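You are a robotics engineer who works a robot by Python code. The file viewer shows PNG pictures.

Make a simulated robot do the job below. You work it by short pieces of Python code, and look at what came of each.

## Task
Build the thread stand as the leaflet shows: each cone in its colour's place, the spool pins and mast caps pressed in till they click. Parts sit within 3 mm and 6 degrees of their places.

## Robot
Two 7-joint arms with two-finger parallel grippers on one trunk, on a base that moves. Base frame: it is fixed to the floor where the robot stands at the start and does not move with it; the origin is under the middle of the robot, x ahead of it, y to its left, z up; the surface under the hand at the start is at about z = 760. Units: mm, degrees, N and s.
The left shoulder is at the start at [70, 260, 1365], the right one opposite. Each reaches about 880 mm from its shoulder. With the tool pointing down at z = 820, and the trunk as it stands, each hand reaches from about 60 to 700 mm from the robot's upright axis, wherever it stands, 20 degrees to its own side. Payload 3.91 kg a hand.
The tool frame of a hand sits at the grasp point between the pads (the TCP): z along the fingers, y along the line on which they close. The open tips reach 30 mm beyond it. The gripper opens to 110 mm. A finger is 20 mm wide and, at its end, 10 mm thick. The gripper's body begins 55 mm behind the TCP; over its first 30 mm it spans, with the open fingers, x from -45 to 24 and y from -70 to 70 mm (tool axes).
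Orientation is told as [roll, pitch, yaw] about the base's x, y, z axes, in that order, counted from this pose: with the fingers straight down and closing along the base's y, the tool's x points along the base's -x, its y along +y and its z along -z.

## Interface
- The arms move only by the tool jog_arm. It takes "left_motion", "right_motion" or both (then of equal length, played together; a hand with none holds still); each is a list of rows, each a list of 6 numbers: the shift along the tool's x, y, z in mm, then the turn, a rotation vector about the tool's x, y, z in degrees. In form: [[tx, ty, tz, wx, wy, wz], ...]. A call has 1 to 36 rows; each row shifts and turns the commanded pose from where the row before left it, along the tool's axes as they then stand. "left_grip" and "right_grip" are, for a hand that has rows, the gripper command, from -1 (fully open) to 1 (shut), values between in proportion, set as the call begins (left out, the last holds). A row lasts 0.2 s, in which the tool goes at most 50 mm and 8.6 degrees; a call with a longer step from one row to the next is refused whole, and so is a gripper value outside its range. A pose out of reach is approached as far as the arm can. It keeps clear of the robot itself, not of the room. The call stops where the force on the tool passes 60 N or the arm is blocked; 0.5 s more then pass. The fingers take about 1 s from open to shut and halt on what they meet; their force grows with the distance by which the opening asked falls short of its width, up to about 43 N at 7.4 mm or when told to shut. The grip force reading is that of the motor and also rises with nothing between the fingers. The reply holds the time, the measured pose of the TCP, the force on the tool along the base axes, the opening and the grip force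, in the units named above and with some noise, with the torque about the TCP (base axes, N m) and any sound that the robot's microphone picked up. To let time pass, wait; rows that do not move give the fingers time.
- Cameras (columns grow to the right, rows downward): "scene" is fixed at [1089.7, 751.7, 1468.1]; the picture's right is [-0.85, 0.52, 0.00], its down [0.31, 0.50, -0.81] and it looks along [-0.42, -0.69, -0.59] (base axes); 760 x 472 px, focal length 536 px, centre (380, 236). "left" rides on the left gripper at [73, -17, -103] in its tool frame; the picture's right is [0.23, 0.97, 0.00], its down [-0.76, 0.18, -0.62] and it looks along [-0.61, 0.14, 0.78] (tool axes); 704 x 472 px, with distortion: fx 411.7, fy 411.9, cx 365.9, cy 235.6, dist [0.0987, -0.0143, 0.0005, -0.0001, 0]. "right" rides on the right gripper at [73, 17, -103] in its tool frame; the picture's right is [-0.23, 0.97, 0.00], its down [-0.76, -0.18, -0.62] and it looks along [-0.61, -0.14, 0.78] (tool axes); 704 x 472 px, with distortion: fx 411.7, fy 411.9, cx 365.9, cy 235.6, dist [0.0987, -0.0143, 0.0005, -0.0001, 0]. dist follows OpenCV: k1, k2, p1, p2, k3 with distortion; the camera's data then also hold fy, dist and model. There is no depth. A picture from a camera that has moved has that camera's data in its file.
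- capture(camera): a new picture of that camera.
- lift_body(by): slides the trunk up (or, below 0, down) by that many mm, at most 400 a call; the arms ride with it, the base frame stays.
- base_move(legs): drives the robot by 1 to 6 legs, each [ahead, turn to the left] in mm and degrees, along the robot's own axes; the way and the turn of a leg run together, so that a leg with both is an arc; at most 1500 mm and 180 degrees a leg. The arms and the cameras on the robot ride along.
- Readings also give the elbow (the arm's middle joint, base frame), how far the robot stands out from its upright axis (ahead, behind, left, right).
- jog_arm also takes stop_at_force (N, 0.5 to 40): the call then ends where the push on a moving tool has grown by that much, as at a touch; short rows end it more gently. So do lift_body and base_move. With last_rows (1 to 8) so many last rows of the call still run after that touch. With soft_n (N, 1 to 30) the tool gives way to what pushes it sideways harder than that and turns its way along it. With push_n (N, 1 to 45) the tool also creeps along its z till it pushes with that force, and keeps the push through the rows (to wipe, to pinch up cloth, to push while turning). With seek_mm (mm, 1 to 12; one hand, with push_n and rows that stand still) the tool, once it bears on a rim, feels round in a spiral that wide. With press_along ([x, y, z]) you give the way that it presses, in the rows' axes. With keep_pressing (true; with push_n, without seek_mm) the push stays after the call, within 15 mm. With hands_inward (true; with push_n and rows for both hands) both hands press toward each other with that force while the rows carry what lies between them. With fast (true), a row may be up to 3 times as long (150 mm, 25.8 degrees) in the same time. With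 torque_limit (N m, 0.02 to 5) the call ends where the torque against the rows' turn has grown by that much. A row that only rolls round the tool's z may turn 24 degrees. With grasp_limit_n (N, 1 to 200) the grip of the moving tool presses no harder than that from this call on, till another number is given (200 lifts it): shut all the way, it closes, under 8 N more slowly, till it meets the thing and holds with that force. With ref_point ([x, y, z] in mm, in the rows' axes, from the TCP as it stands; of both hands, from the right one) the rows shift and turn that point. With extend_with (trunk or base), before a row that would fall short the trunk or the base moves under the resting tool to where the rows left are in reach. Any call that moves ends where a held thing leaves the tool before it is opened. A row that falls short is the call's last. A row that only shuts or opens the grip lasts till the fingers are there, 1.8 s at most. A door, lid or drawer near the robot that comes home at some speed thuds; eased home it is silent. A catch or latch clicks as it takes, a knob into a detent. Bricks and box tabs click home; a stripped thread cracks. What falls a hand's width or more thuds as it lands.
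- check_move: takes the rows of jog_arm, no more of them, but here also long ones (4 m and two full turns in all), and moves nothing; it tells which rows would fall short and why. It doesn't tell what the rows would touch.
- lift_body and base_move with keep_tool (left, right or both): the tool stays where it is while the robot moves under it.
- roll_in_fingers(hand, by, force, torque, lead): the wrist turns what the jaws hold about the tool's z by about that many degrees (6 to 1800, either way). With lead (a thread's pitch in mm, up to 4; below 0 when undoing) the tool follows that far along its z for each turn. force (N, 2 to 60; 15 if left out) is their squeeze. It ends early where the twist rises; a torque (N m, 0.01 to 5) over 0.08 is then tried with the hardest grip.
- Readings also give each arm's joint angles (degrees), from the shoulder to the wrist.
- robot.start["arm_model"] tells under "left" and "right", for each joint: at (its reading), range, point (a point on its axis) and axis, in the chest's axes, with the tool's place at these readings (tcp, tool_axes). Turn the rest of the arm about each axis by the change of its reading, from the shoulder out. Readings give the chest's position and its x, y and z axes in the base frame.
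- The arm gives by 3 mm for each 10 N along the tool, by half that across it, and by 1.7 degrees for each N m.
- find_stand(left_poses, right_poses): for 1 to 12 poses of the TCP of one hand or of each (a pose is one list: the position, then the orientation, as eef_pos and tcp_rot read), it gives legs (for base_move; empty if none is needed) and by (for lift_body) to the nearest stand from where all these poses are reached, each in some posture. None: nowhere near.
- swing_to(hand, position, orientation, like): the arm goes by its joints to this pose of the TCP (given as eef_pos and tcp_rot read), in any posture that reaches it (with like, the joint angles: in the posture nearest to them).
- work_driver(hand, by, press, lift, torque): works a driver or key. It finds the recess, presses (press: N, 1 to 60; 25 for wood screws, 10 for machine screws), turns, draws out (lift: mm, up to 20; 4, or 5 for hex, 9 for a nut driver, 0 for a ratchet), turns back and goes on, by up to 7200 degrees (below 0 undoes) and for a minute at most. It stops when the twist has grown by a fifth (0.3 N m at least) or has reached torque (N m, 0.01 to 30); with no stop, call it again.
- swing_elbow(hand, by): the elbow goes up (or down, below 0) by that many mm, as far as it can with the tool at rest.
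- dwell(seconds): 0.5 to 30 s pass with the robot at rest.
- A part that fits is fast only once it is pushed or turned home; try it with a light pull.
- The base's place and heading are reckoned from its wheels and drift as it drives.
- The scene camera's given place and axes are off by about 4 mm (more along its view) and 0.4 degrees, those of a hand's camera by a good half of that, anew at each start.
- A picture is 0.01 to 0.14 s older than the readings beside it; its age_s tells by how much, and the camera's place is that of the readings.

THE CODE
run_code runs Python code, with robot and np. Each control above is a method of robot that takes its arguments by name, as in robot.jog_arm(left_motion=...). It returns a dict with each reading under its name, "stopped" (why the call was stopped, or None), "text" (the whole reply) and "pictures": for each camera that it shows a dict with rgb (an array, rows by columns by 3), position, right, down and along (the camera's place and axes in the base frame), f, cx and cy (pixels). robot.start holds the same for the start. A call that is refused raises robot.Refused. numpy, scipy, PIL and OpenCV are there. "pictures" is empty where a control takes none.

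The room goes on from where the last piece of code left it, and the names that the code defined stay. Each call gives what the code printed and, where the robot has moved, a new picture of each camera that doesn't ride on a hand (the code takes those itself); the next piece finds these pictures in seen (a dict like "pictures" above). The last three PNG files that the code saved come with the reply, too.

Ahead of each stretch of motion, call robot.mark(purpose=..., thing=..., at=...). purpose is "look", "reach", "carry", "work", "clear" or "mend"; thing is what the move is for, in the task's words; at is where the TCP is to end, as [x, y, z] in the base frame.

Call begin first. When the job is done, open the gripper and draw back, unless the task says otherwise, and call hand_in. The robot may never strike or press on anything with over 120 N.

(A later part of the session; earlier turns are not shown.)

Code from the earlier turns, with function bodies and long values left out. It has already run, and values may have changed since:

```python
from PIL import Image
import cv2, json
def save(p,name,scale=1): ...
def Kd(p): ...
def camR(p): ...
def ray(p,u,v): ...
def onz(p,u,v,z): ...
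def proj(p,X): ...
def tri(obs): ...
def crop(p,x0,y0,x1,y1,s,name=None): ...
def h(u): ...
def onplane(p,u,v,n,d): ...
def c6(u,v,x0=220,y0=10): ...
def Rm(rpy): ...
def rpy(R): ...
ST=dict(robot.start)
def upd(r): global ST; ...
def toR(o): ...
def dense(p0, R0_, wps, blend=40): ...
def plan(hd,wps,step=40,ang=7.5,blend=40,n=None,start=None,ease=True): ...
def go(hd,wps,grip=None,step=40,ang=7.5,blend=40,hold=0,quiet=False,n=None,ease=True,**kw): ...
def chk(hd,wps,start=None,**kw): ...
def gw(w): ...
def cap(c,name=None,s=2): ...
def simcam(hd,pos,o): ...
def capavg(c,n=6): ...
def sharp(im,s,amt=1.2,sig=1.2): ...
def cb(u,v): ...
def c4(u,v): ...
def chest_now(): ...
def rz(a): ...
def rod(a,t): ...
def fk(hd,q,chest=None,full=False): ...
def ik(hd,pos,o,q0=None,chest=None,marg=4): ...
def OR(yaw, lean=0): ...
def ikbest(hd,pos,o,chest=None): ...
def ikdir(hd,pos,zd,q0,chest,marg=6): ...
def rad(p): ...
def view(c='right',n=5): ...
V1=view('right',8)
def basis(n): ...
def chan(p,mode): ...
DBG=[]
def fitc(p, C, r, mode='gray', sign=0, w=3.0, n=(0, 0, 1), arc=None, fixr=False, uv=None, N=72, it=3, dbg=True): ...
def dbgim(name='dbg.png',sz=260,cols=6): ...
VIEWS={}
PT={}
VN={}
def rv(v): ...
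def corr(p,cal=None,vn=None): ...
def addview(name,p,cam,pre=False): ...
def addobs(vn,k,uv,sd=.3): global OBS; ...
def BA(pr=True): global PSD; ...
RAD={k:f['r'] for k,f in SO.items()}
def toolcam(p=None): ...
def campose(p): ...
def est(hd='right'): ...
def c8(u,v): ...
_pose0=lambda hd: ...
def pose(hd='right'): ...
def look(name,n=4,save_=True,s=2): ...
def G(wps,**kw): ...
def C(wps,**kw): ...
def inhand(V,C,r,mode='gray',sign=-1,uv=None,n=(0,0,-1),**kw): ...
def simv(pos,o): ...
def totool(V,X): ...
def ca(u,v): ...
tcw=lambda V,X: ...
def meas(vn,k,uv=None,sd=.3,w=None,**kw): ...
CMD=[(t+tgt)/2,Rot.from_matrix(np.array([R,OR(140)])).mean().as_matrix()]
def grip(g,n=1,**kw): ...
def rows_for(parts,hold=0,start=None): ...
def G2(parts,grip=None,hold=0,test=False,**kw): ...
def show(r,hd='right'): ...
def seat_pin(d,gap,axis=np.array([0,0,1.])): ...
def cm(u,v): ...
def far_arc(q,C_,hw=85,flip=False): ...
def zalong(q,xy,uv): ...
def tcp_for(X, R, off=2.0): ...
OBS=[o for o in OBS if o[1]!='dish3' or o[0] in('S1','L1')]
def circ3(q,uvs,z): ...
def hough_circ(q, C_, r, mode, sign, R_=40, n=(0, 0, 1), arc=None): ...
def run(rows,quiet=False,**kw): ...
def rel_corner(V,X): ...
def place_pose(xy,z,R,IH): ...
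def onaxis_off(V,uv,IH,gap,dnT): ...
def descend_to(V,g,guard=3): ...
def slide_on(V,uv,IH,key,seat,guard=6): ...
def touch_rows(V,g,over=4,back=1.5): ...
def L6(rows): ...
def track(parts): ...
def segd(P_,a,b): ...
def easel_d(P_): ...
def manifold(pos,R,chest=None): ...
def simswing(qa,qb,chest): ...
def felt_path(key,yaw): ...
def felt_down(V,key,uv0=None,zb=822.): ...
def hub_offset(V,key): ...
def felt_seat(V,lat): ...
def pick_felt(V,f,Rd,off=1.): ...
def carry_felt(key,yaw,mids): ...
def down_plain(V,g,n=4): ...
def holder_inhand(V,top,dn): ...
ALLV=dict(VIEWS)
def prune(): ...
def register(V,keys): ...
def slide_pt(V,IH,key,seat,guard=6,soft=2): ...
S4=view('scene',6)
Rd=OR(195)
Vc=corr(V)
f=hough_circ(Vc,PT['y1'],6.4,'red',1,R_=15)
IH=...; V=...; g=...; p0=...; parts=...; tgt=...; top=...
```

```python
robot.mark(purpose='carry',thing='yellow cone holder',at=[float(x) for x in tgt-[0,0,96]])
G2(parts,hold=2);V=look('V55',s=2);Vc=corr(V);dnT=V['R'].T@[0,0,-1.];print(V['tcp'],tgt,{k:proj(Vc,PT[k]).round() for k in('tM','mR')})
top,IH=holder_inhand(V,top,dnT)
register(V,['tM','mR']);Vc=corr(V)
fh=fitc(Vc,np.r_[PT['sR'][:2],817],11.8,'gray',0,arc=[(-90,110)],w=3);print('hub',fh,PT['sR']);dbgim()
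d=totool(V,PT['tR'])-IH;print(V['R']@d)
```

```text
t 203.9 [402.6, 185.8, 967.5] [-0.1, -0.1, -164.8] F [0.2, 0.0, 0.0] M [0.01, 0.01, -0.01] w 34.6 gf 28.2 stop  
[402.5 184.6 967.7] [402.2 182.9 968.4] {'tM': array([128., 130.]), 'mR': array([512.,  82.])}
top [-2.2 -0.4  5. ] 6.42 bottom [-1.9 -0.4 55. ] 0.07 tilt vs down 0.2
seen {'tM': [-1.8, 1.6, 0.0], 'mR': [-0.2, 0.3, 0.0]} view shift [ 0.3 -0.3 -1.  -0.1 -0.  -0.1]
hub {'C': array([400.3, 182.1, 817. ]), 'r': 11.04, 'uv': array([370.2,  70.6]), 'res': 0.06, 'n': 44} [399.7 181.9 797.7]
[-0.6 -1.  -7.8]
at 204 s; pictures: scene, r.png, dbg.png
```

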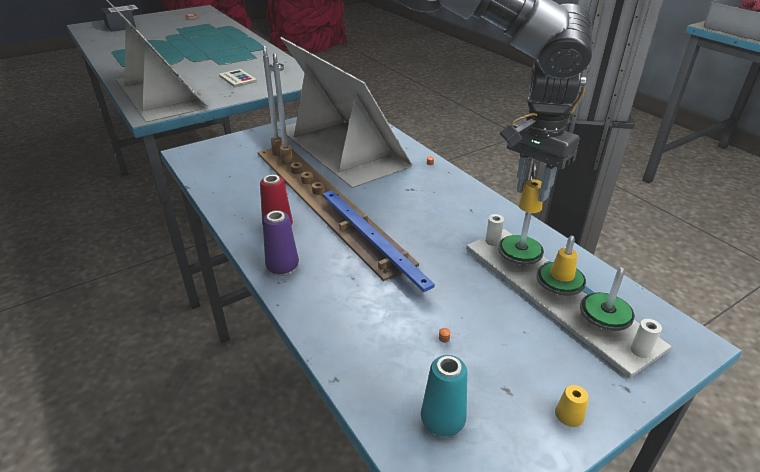

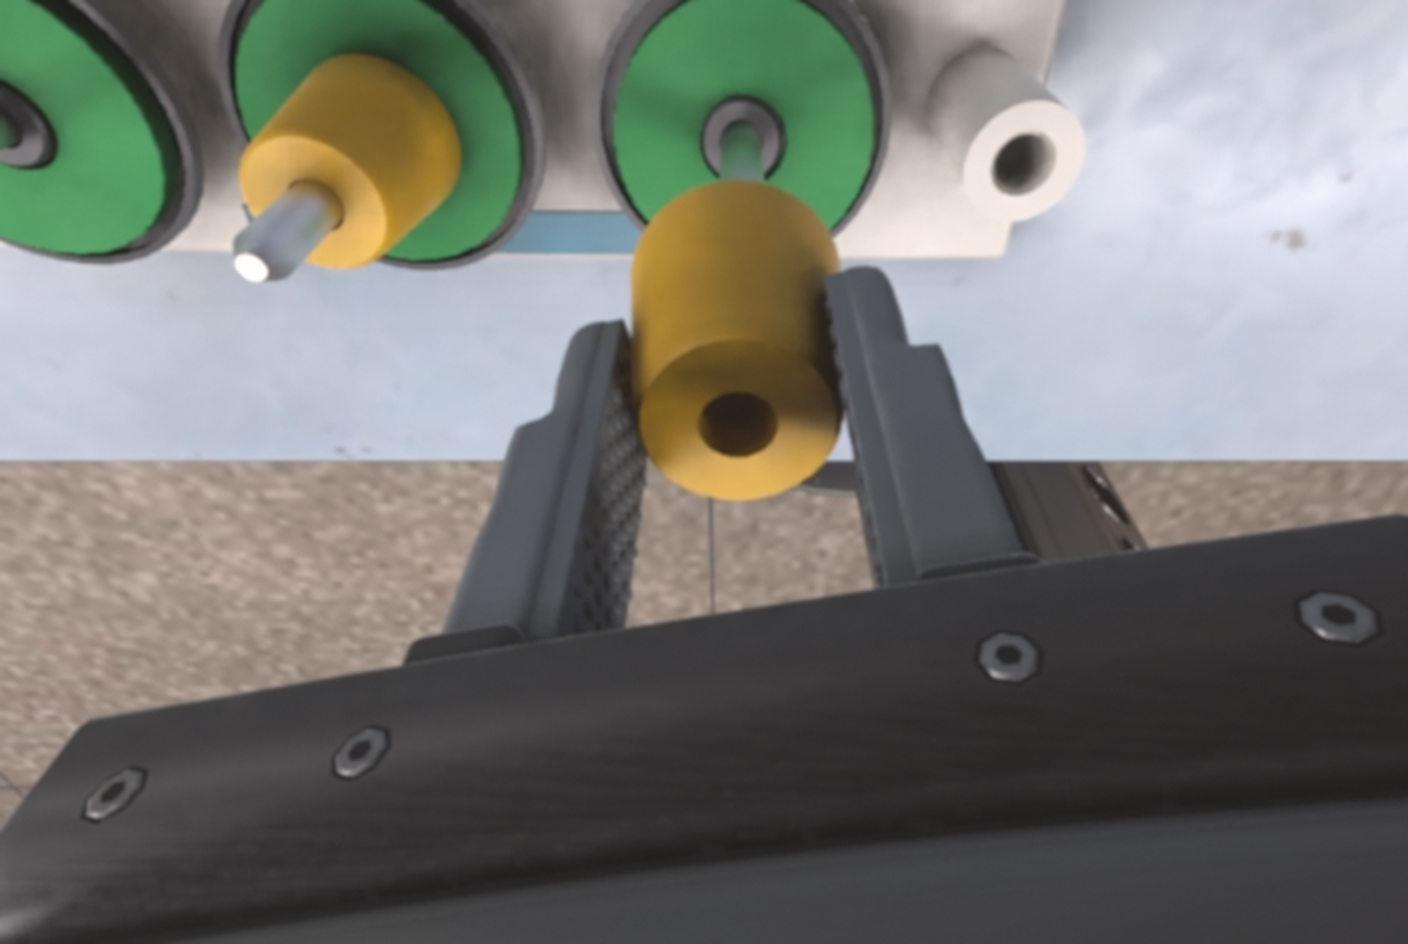

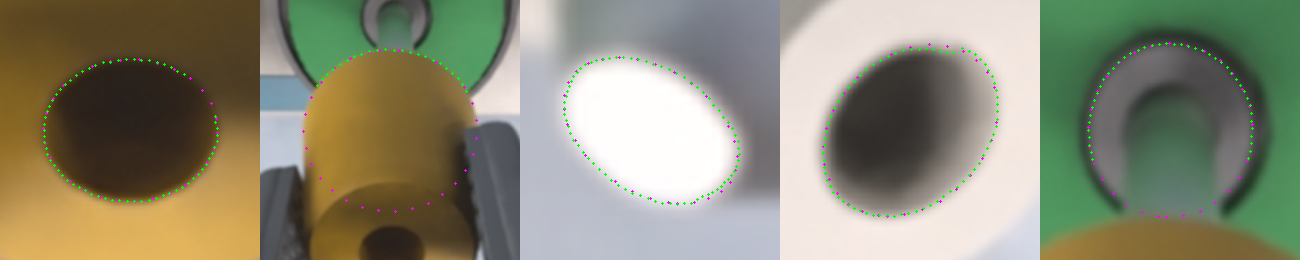

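```python
OBS=[o for o in OBS if not(o[0]=='V55' and o[1]=='tM')];BA(False)
b_=slide_pt(V,IH,'R',817)
V=look('V56',s=1)
c0,C0=chest_now()
for lean in (0,10,15,20,27):
    for nm,p,yaw in [('y3',np.r_[PT['y3'][:2],816],243),('teal',np.r_[PT['teal'][:2],875],226)]:
        print(nm,lean,[round(ikbest('right',p,OR(yaw,lean),(c0+[0,0,dz],C0))[1]) for dz in (0,-100,-150,-200,-250,-300)],end='   ')
    print()
```

```text
offset [-0.5 -1.5  0. ] gap 9.3
t 208.9 [403.0, 182.7, 871.8] [-0.1, -0.1, -164.8] F [0.1, 0.6, 1.3] M [-0.02, 0.01, 0.0] w 34.6 gf 27.7 stop stopped in row 23 (right hand): the force on the tool changed by as much as was asked; the commanded 
bottom at [400.3 182.  817.6] seat 817
y3 0 [77, 38, 23, 11, 1, 0]   teal 0 [71, 39, 27, 18, 11, 7]   
y3 10 [60, 18, 2, 0, 0, 0]   teal 10 [53, 18, 6, 0, 0, 0]   
y3 15 [53, 9, 0, 0, 0, 0]   teal 15 [44, 8, 0, 0, 0, 0]   
y3 20 [46, 0, 0, 0, 0, 0]   teal 20 [36, 0, 0, 0, 0, 0]   
y3 27 [37, 0, 0, 0, 0, 0]   teal 27 [26, 0, 0, 0, 0, 0]
at 209 s; pictures: scene, r.png
```

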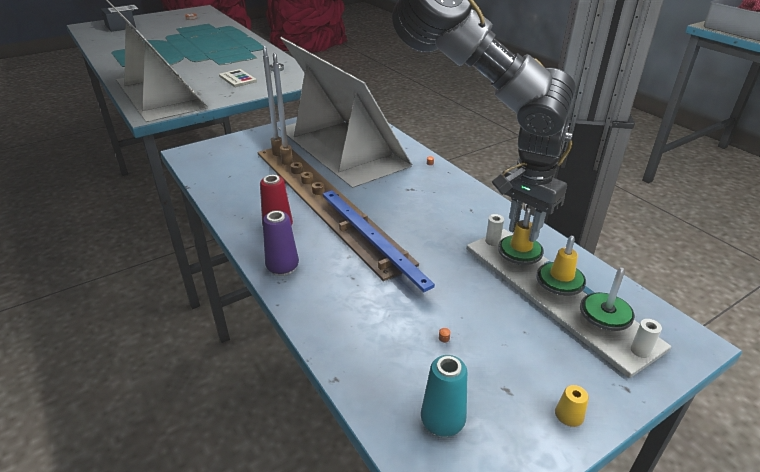

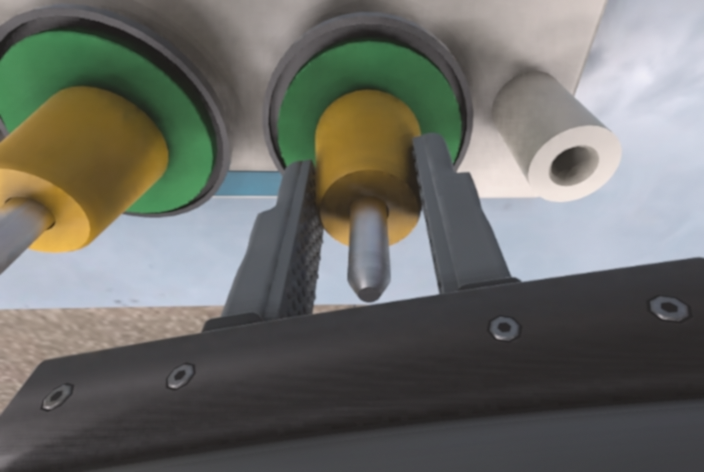

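```python
robot.mark(purpose='clear',thing='yellow cone holder',at=[403,183,965])
grip(gw(60));p0=CMD[0].copy()
TIP=np.array([0,0,30.])
Rd=OR(240,20);g=np.r_[PT['y3'][:2],786]-Rd@TIP;tgt=g+[0,0,50]
robot.mark(purpose='reach',thing='yellow cone holder',at=[float(x) for x in g])
parts=[([(p0+[0,0,110],None),(tgt+[0,0,165],Rd)],dict(blend=[35],step=45))]
if G2(parts+[([(g+[0,0,165],None)],dict(step=45))],test=True):
    G2(parts);r=upd(robot.lift_body(by=-165));show(r);CMD[0]=CMD[0]-[0,0,165];print(ST['chest position'],ST['left_eef_pos'],ST['right_joint angles'],ST['right_elbow'])
    V=look('V57',s=1);Vc=corr(V);print(V['tcp'],tgt)
    f=hough_circ(Vc,PT['y3'],6.4,'red',1,R_=15);print(f,PT['y3']);dbgim()
```

```text
t 209.7 [403.1, 182.9, 871.7] [0.1, -0.2, -164.8] F [-0.1, -1.0, -0.3] M [0.0, 0.03, 0.03] w 59.8 gf 0.0 stop  
13 every row is in reach
t 212.3 [571.6, 481.8, 1029.0] [0.0, 19.8, -119.8] F [0.1, 0.1, 0.4] M [0.02, -0.02, -0.01] w 59.8 gf 0.1 stop  
t 214.6 [572.1, 482.2, 863.2] [0.0, 19.9, -120.0] F [-0.5, 0.0, -0.4] M [0.03, 0.01, -0.01] w 59.8 gf 0.0 stop  
[28.4, 12.9, 1257.1] [204.2, 618.0, 941.8] [85.5, 1.4, -122.6, 48.7, -46.8, 3.5, -45.3] [504.7, 188.0, 1212.2]
[572.2 482.  863.6] [569.6 481.6 864.2]
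{'C': array([575. , 488.7, 811.5]), 'r': 6.37, 'uv': array([371.2, 165.6]), 'res': 0.04, 'n': 72, 'score': 0.8} [574.7 490.5 811.5]
at 215 s; pictures: scene, r.png, dbg.png
```

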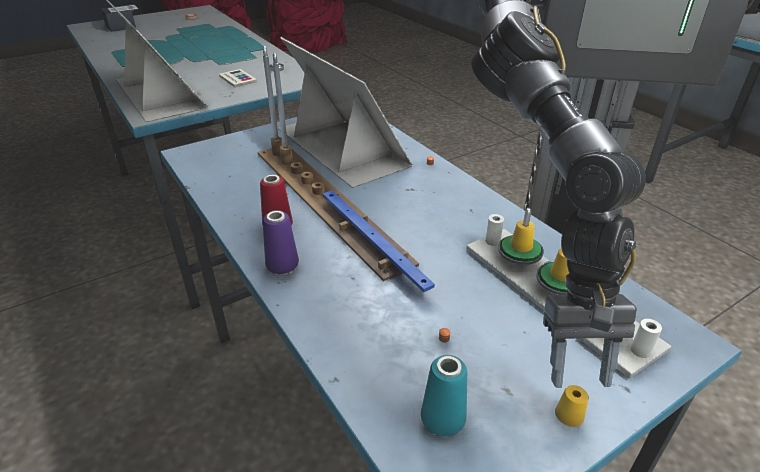

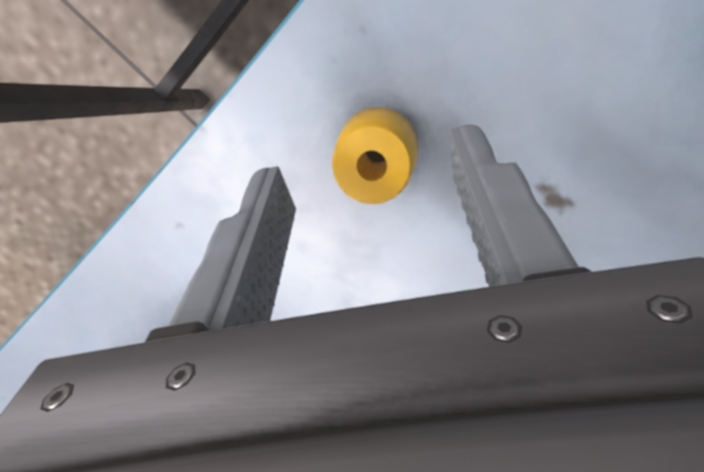

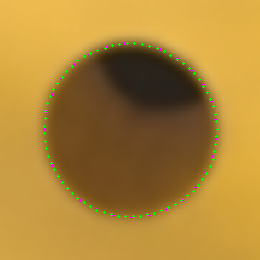

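```python
g=np.r_[f['C'][:2],786]-Rd@TIP;down_plain(V,g);grip(1,grasp_limit_n=30)
V=look('V58',s=1);dnT=V['R'].T@[0,0,-1.];top,IH=holder_inhand(V,totool(V,f['C']),dnT);dbgim()
Rp=OR(205,20);tgt=place_pose(PT['tL'],PT['tL'][2]+10,Rp,IH);p0=CMD[0].copy()
parts=[([(p0+[0,0,25],None)],dict(step=25,ease=False)),([(np.r_[p0[:2]+[-30,-18],tgt[2]+25],OR(230,20)),(tgt+[0,0,25],Rp),(tgt,Rp)],dict(blend=[70,12],step=40))]
G2(parts+[([(tgt-[0,0,100],None)],dict(step=45,ease=False))],test=True);print(track(parts))
```

```text
t 215.8 [569.2, 479.2, 814.4] [-0.1, 19.9, -119.9] F [0.1, 0.6, -0.9] M [0.03, 0.02, 0.03] w 59.8 gf 0.0 stop  
t 217.5 [569.0, 479.7, 814.2] [0.0, 19.8, -119.9] F [0.0, 0.0, 0.1] M [0.02, 0.01, -0.01] w 37.2 gf 25.7 stop  
top [10.  -0.4  6.7] 6.4 bottom [-6.9 -0.3 53.7] 0.04 tilt vs down 0.1
15 every row is in reach
[([491.0, 192.0, 1183.0], -44, 0), ([496.0, 191.0, 1193.0], -45, 0), ([504.0, 187.0, 1209.0], -47, 0), ([515.0, 182.0, 1237.0], -51, 0), ([522.0, 177.0, 1263.0], -55, 0), ([525.0, 173.0, 1287.0], -60, 0), ([523.0, 172.0, 1304.0], -65, 0), ([515.0, 178.0, 1311.0], -71, 0), ([504.0, 187.0, 1313.0], -75, 0), ([489.0, 198.0, 1313.0], -79, 0), ([472.0, 211.0, 1309.0], -82, 0), ([471.0, 213.0, 1296.0], -81, 0)]
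at 218 s; pictures: scene, r.png, dbg.png
```

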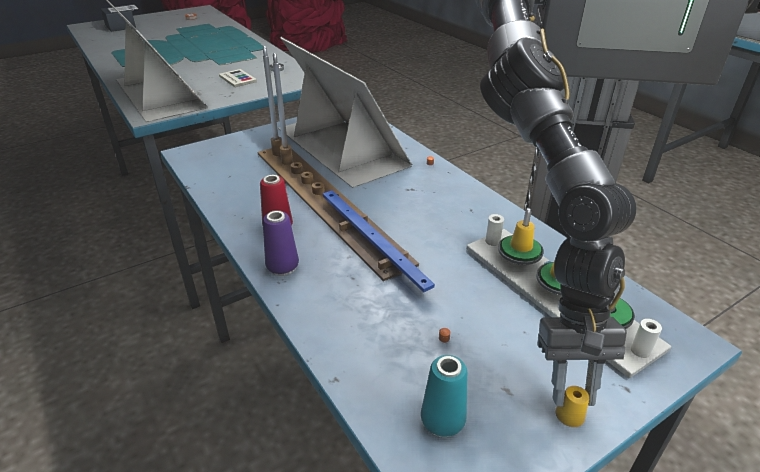

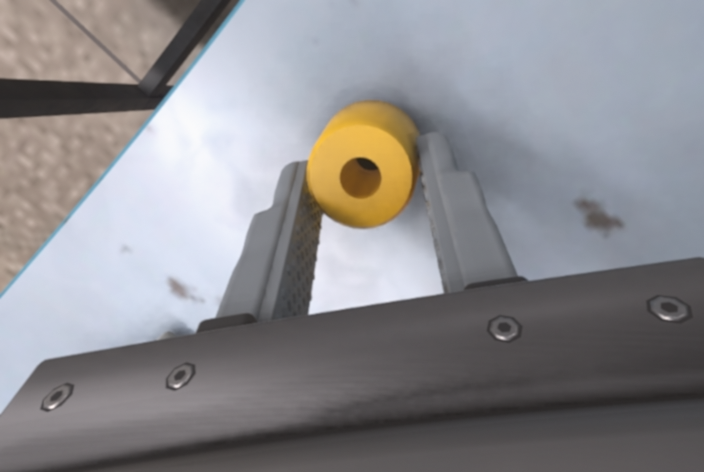

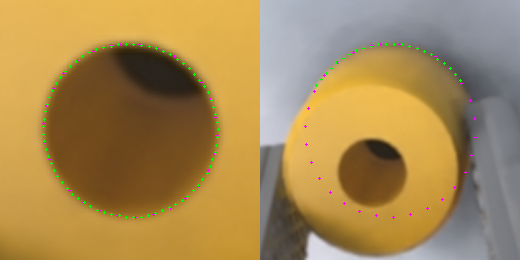

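```python
robot.mark(purpose='carry',thing='yellow cone holder',at=[float(x) for x in tgt-[0,0,96]])
G2(parts,hold=2);V=look('V59',s=2);Vc=corr(V);dnT=V['R'].T@[0,0,-1.];print(V['tcp'],tgt,{k:proj(Vc,PT[k]).round() for k in('tM','mL')})
top,IH=holder_inhand(V,top,dnT)
register(V,['mL']);Vc=corr(V)
ft=fitc(Vc,PT['tM'],3.05,'gray',-1,w=5);print('tM',ft,PT['tM'])
fh=fitc(Vc,np.r_[PT['sL'][:2],812.5],38.7,'green',-1,arc=[(-90,100)],w=4);print('felt',fh,PT['sL']);dbgim()
d=totool(V,PT['tL'])-IH;print(V['R']@d)
```

```text
t 220.6 [380.9, 388.2, 965.5] [-0.1, 19.8, -155.0] F [0.1, -0.2, 0.2] M [0.01, 0.03, 0.0] w 37.2 gf 25.2 stop  
[380.5 388.2 965.8] [380.8 386.8 966.3] {'tM': array([620., 195.]), 'mL': array([253., 108.])}
top [ 9.9 -0.3  6.6] 6.38 bottom [-6.8 -0.4 53.8] 0.03 tilt vs down 0.2
seen {'mL': [-0.2, 0.2, 0.0]} view shift [ 0.1 -0.1 -0.  -0.  -0.  -0. ]
tM {'C': array([395.1, 287. , 903.5]), 'r': 3.16, 'uv': array([615.1, 197.5]), 'res': 0.04, 'n': 72} [396.4 285.8 903.5]
felt {'C': array([390.6, 392.2, 812.5]), 'r': 39.04, 'uv': array([382.4, 132.8]), 'res': 0.07, 'n': 36} [391.3 392.3 797.7]
[ 0.4 -1.4 -9.4]
at 221 s; pictures: scene, r.png, dbg.png
```

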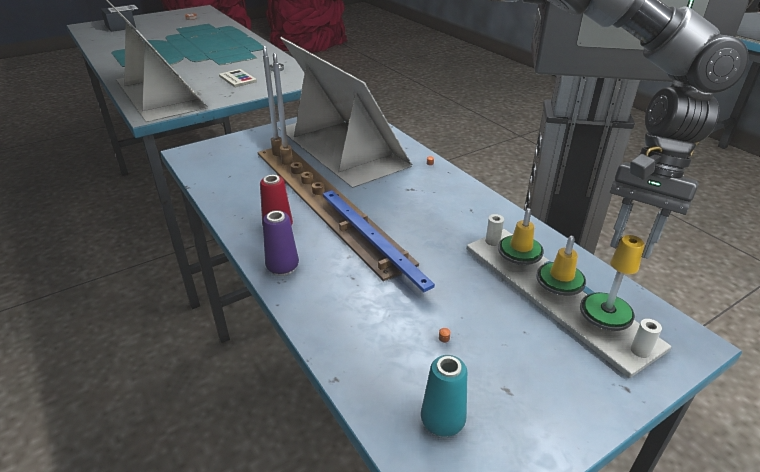

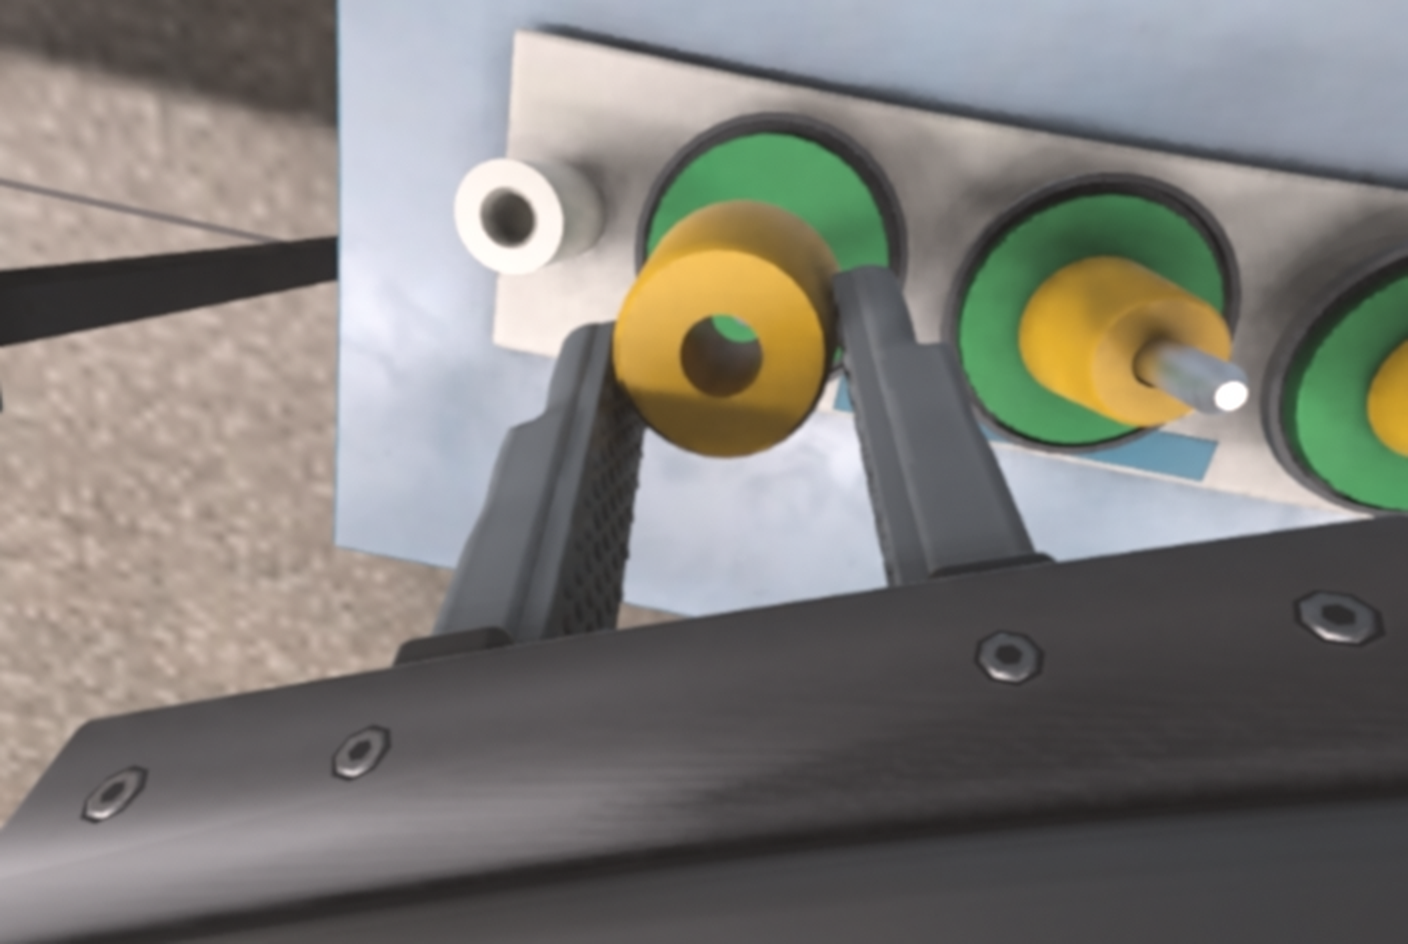

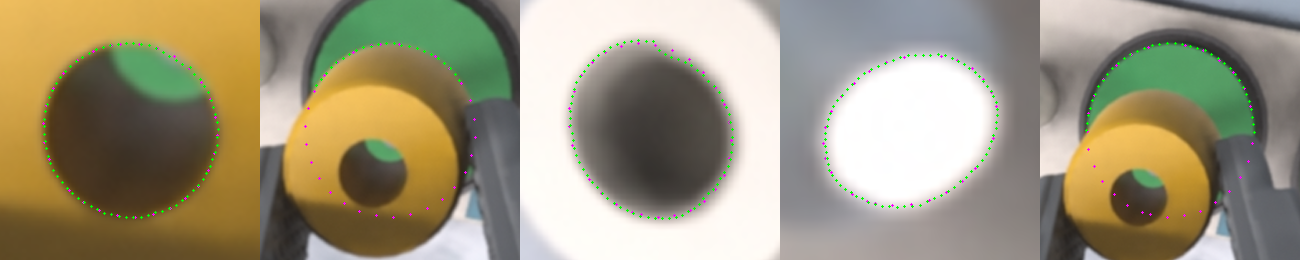

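```python
b_=slide_pt(V,IH,'L',817)
S4=view('scene',8);S4['pre']=True;Sc=corr(S4)
a=np.array(crop(S4,405,340,485,445,9))
def draw_circ(a,q,C_,r,x0,y0,s,col=(255,0,0),N=60):
    th=np.linspace(0,2*np.pi,N);U=proj(q,np.array(C_)+r*np.c_[np.cos(th),np.sin(th),0*th])
    for u in U:cv2.circle(a,(int((u[0]-x0+.5)*s),int((u[1]-y0+.5)*s)),1,col,-1)
xy=PT['teal'][:2];print(PT['teal'])
for z,r_ in [(889,16),(878,23),(830,27),(780,31),(761,25)]:draw_circ(a,Sc,np.r_[xy,z],r_,405,340,9)
Image.fromarray(a).save('a.png')
q=corr(V1);a=np.array(crop(V1,210,50,310,190,7));xy=PT['purple'][:2]
for z,r_ in [(889,16),(878,23),(830,27),(780,31),(761,25)]:draw_circ(a,q,np.r_[xy,z],r_,210,50,7,(255,255,0))
Image.fromarray(a).save('b.png')
```

```text
offset [ 0.4 -1.4 -0. ] gap 9.4
t 225.8 [382.1, 387.8, 871.8] [-0.1, 19.8, -155.0] F [-0.2, -0.5, 1.9] M [0.01, -0.03, -0.01] w 37.2 gf 25.7 stop stopped in row 24 (right hand): the force on the tool changed by as much as was asked; the commanded 
bottom at [393.  392.5 819.3] seat 817
[749.4 399.7 889.4]
at 226 s; pictures: scene, a.png, b.png
```

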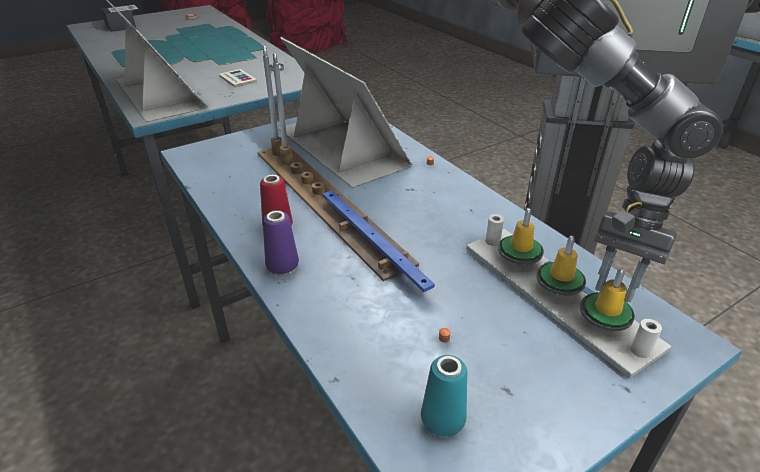

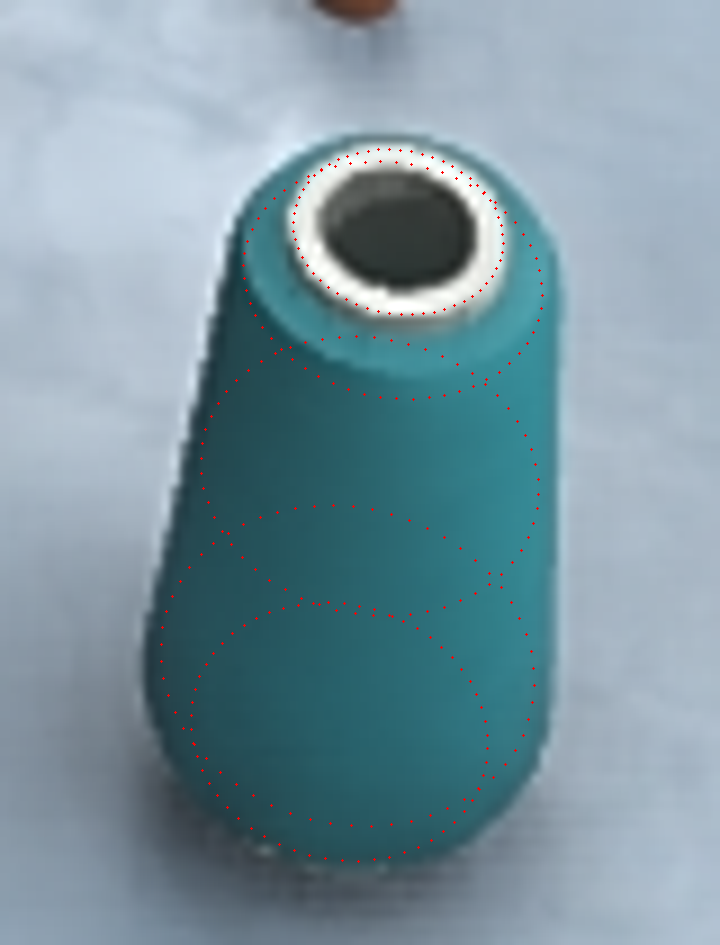

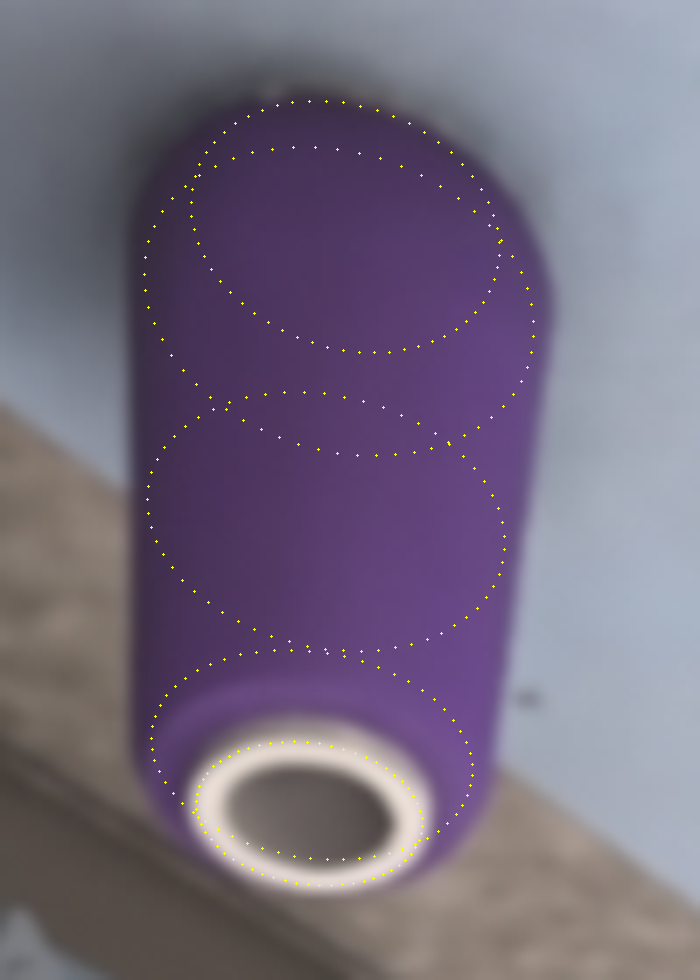

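```python
robot.mark(purpose='clear',thing='yellow cone holder',at=[382,388,965])
grip(gw(60));p0=CMD[0].copy()
Rd=OR(225,20);g=np.r_[PT['teal'][:2],845]-Rd@TIP;tgt=g+[0,0,68]
robot.mark(purpose='reach',thing='teal cone',at=[float(x) for x in g])
parts=[([(p0+[0,0,105],None),(tgt+[0,0,30],Rd),(tgt,Rd)],dict(blend=[30,15],step=45))]
if G2(parts+[([(g,None)],dict(step=45))],test=True):
    G2(parts,hold=2,grip=gw(85));V=look('V60',s=1);Vc=corr(V);print(V['tcp'],tgt,ST['right_joint angles'],ST['chest position'])
    f=hough_circ(Vc,PT['teal'],12,'red',1,R_=15);print(f,PT['teal']);dbgim()
    S4=view('scene',8);S4['pre']=True;Sc=corr(S4);a=np.array(crop(S4,490,200,670,350,7))
    for k in 'LMR':
        draw_circ(a,Sc,np.r_[PT['s'+k][:2],867],16,490,200,7,N=30);draw_circ(a,Sc,np.r_[PT['s'+k][:2],812.5],38.6,490,200,7,N=40)
    Image.fromarray(a).save('a.png')
```

```text
t 226.6 [382.4, 388.3, 871.5] [-0.1, 19.8, -155.0] F [0.1, 0.8, 0.5] M [-0.01, -0.01, 0.0] w 60.4 gf 0.0 stop  
14 every row is in reach
t 229.8 [741.8, 391.8, 938.5] [0.1, 19.8, -135.0] F [0.1, -0.1, 0.4] M [-0.01, 0.0, -0.01] w 85.0 gf 0.1 stop  
[742.1 391.7 939.3] [742.2 392.5 941.2] [91.9, 15.0, -125.2, 44.5, -49.7, 12.3, -46.3] [26.7, 11.1, 1264.5]
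{'C': array([749.6, 398.8, 889.4]), 'r': 12.31, 'uv': array([371.8, 158.3]), 'res': 0.04, 'n': 72, 'score': 0.69} [749.4 399.7 889.4]
at 230 s; pictures: scene, r.png, dbg.png, a.png
```

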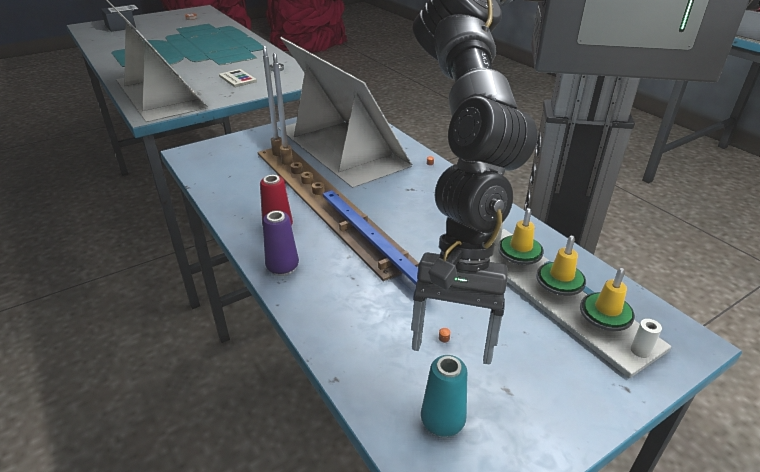

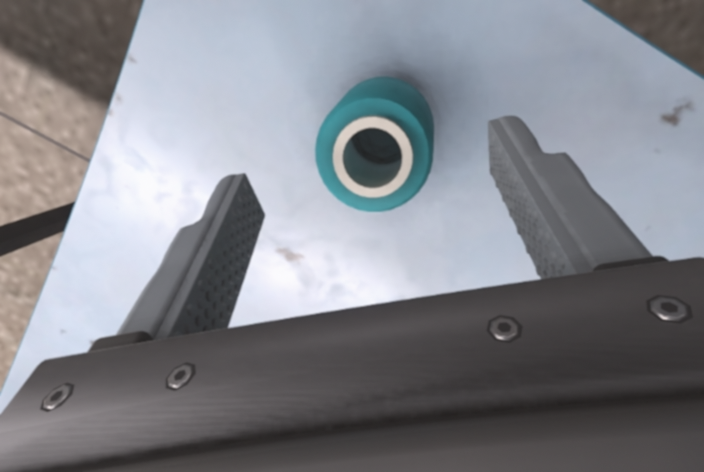

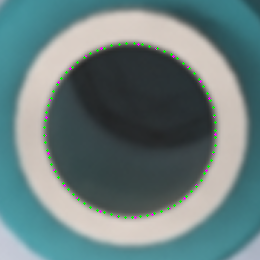

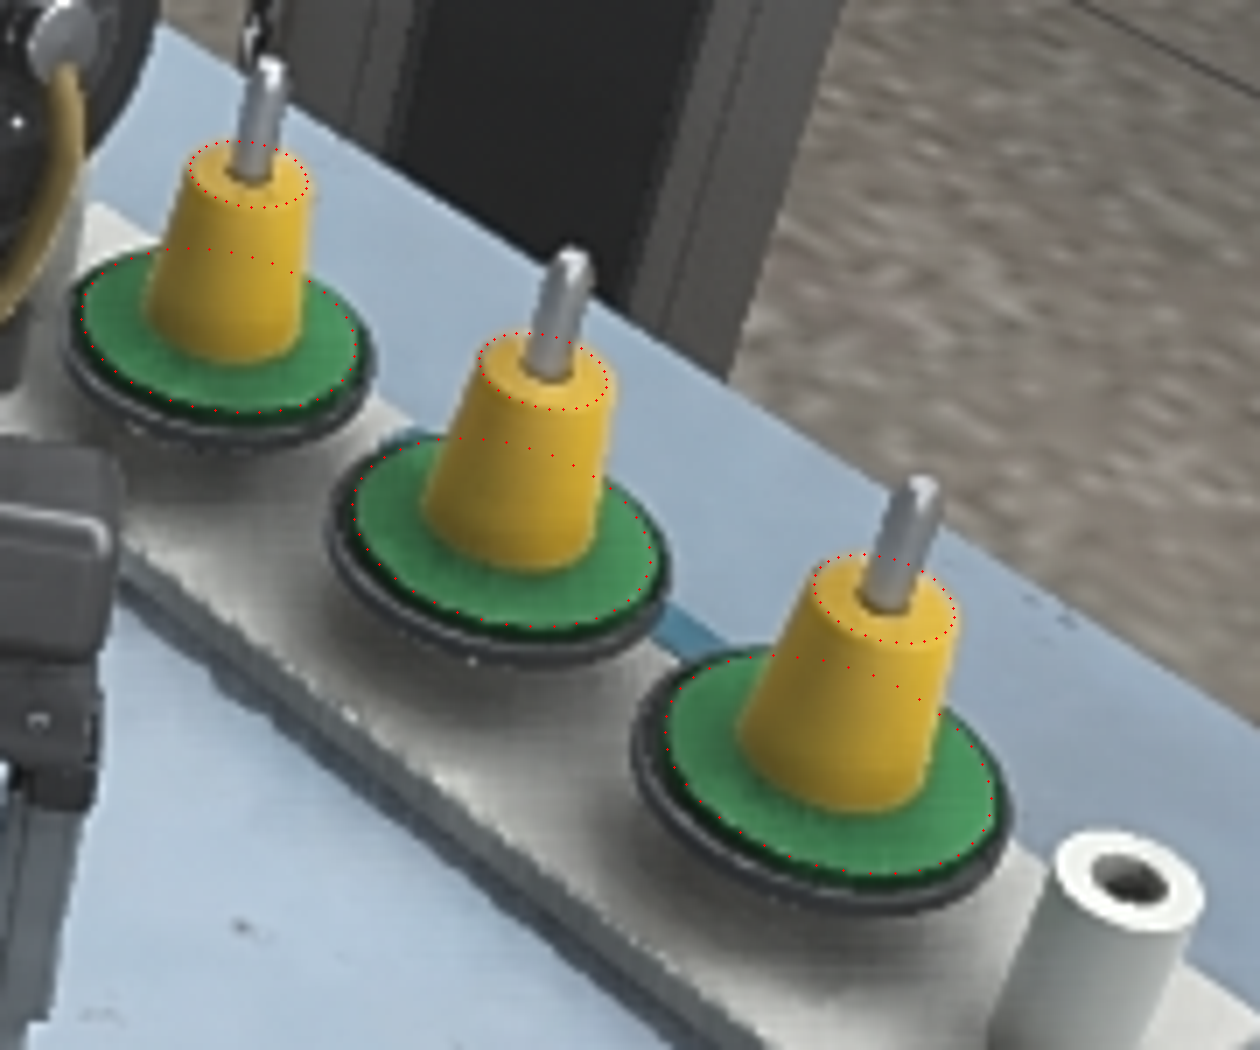

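```python
def cone_inhand(V,top,dn,mode):
    a=inhand(V,top,12.2,mode,1,n=-dn,w=6);print('top',a['C'],a['r'],a['res']);return a['C'],a['C']+128.3*dn
g=np.r_[f['C'][:2],845]-Rd@TIP;down_plain(V,g,5);grip(1,grasp_limit_n=30)
V=look('V61',save_=False);dnT=V['R'].T@[0,0,-1.];top,IH=cone_inhand(V,totool(V,f['C']),dnT,'red');VG=V
robot.mark(purpose='carry',thing='teal cone',at=[386,284,925])
r=upd(robot.lift_body(by=160));show(r);CMD[0]=CMD[0]+[0,0,160];print(ST['chest position'])
V=look('V62',s=1);cone_inhand(V,top,dnT,'red');dbgim()
Rp=OR(200,20);tgt=place_pose(PT['sM'],PT['tM'][2]+12,Rp,IH);p0=CMD[0].copy()
parts=[([(tgt+[40,12,22],Rp),(tgt+[0,0,15],Rp),(tgt,Rp)],dict(blend=[20,7],step=40))]
G2(parts+[([(tgt-[0,0,108],None)],dict(step=45,ease=False))],test=True);print(track(parts))
```

```text
t 231.2 [744.9, 392.7, 874.7] [0.1, 19.8, -135.1] F [0.1, -0.1, -0.5] M [-0.03, -0.03, -0.04] w 85.0 gf 0.0 stop  
t 233.1 [743.6, 392.1, 873.9] [-0.1, 20.1, -135.0] F [0.5, -0.2, 0.2] M [-0.02, 0.01, 0.01] w 55.6 gf 25.5 stop  
top [ 12.6  -0.4 -11.5] 12.41 0.02
t 235.5 [744.5, 392.3, 1031.6] [-0.1, 19.9, -135.2] F [0.9, 0.9, -1.6] M [-0.03, 0.0, 0.0] w 55.6 gf 25.6 stop  
[27.9, 13.0, 1424.3]
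top [ 12.6  -0.4 -11.5] 12.44 0.03
14 every row is in reach
[([567.0, 128.0, 1380.0], -46, 0), ([581.0, 111.0, 1395.0], -49, 0), ([587.0, 104.0, 1402.0], -52, 0), ([588.0, 102.0, 1406.0], -56, 0), ([585.0, 107.0, 1408.0], -60, 0), ([578.0, 117.0, 1408.0], -65, 0), ([567.0, 131.0, 1408.0], -69, 0), ([552.0, 149.0, 1407.0], -74, 0), ([531.0, 170.0, 1404.0], -78, 0), ([508.0, 189.0, 1397.0], -81, 0), ([503.0, 192.0, 1383.0], -81, 0)]
at 236 s; pictures: scene, r.png, dbg.png
```

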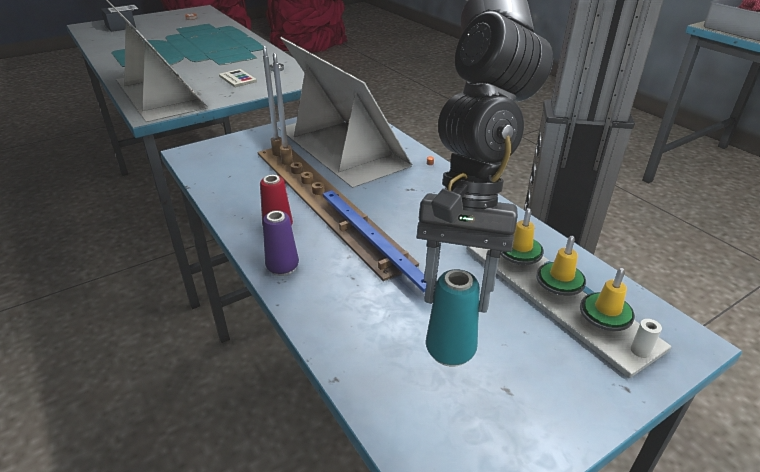

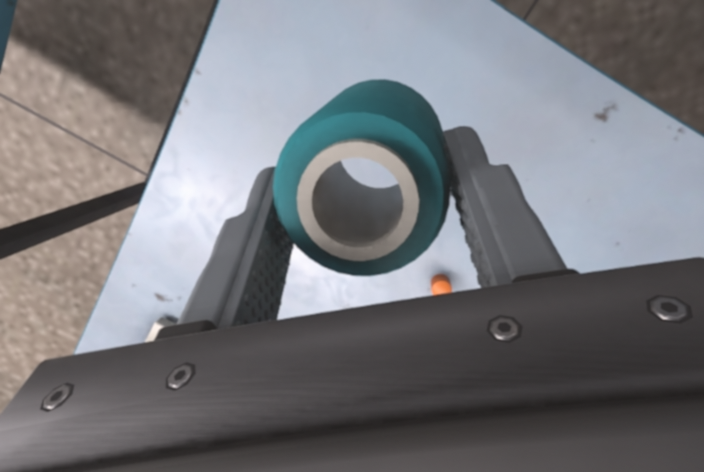

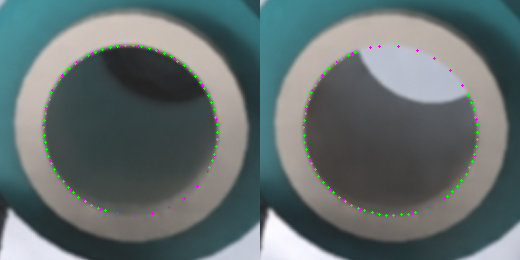

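```python
G2(parts,hold=2);V=look('V63',s=1);Vc=corr(V);dnT=V['R'].T@[0,0,-1.];print(V['tcp'],tgt,{k:proj(Vc,PT[k]).round() for k in('tL','tR','mL','mR')})
t2,_=cone_inhand(V,top,dnT,'red')
for k in ('tL','tR'):
    ft=fitc(Vc,PT[k],3.05,'gray',-1,w=5);print(k,ft and (ft['C']-PT[k],ft['r'],ft['res']))
register(V,['mL','mR']);dbgim()
d=totool(V,np.r_[PT['sM'][:2],903])-IH;print(V['R']@d)
S4=view('scene',6);S4['pre']=True;Sc=corr(S4);a=np.array(crop(S4,520,130,640,310,6))
for z,r_ in [(14,34),(119,25.5)]:draw_circ(a,Sc,tcw(V,IH)+[0,0,z],r_,520,130,6)
Image.fromarray(a).save('a.png')
```

```text
t 238.5 [386.0, 287.1, 1028.3] [-0.2, 19.7, -160.0] F [0.1, -1.4, -0.6] M [-0.01, 0.0, 0.04] w 55.6 gf 25.1 stop  
[ 386.   286.2 1027.9] [ 388.2  284.  1028.7] {'tL': array([207., 119.]), 'tR': array([569., 157.]), 'mL': array([141.,  99.]), 'mR': array([651., 155.])}
top [ 12.6  -0.4 -11.5] 12.44 0.02
tL (array([0.6, 0.1, 0. ]), 3.13, 0.06)
tR (array([-1.2, -1.3,  0. ]), 3.14, 0.05)
seen {'mL': [-0.1, -0.2, 0.0], 'mR': [-0.3, -0.3, 0.0]} view shift [ 0.1  0.1 -0.   0.  -0.   0. ]
[  2.7  -2.5 -11.7]
at 239 s; pictures: scene, r.png, dbg.png, a.png
```

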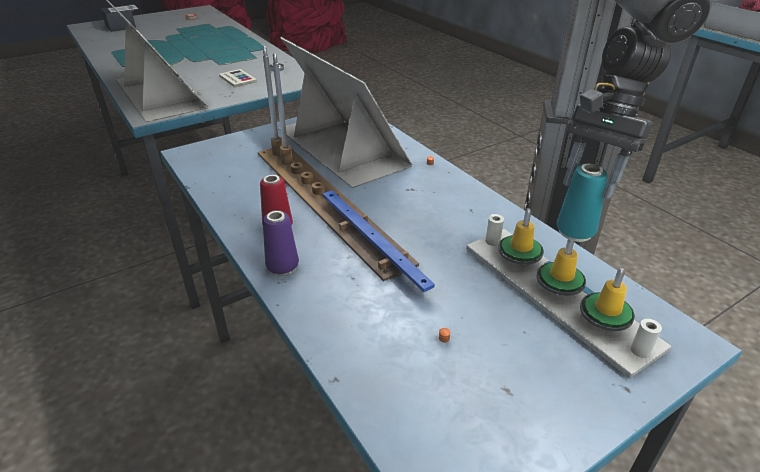

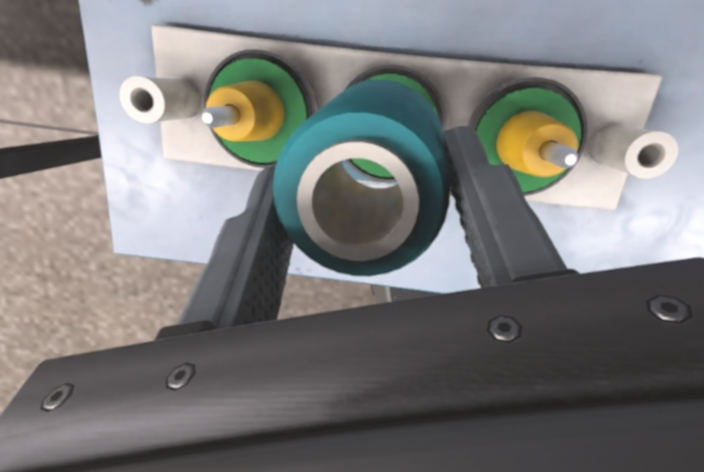

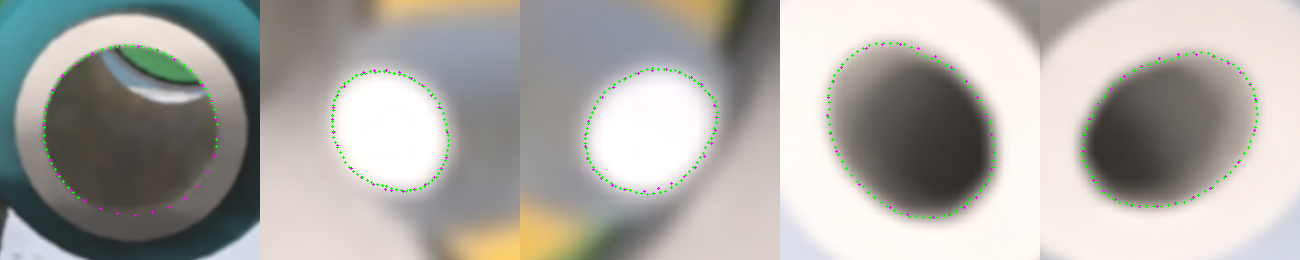

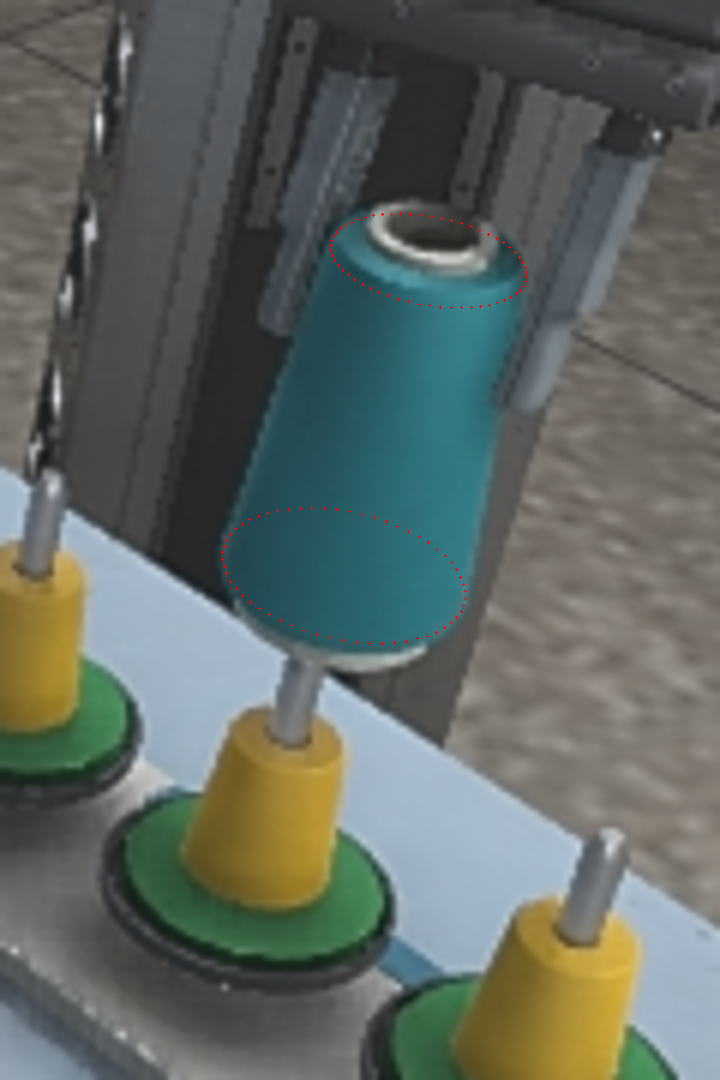

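```python
def cone_down(V,IH,key,seat=812.5):
    dnT=V['R'].T@[0,0,-1.];d=totool(V,np.r_[PT['s'+key][:2],seat])-IH;H=d@dnT;lat=d-H*dnT;print('offset',V['R']@lat,'H',H)
    n=int(np.ceil((H-8)/5));rows=[dnT*(H-8)/n+(lat/3 if i<3 else 0) for i in range(n)]+[dnT*2.2]*7
    run(rows,stop_at_force=6,soft_n=2);t,R=pose();b=t+R@IH;print('bottom at',b);return b
b_=cone_down(V,IH,'M')
V=look('V64',s=1);S4=view('scene',6);crop(S4,510,180,630,310,7,'a.png')
```

```text
offset [ 2.7 -2.5  0. ] H 102.20109831244906
t 243.9 [390.8, 285.3, 926.0] [-0.3, 19.8, -159.9] F [-0.1, -0.4, 1.1] M [-0.02, 0.03, 0.02] w 55.6 gf 25.1 stop stopped in row 25 (right hand): the force on the tool changed by as much as was asked; the commanded 
bottom at [397.1 288.  812.6]
at 244 s; pictures: scene, r.png, a.png
```

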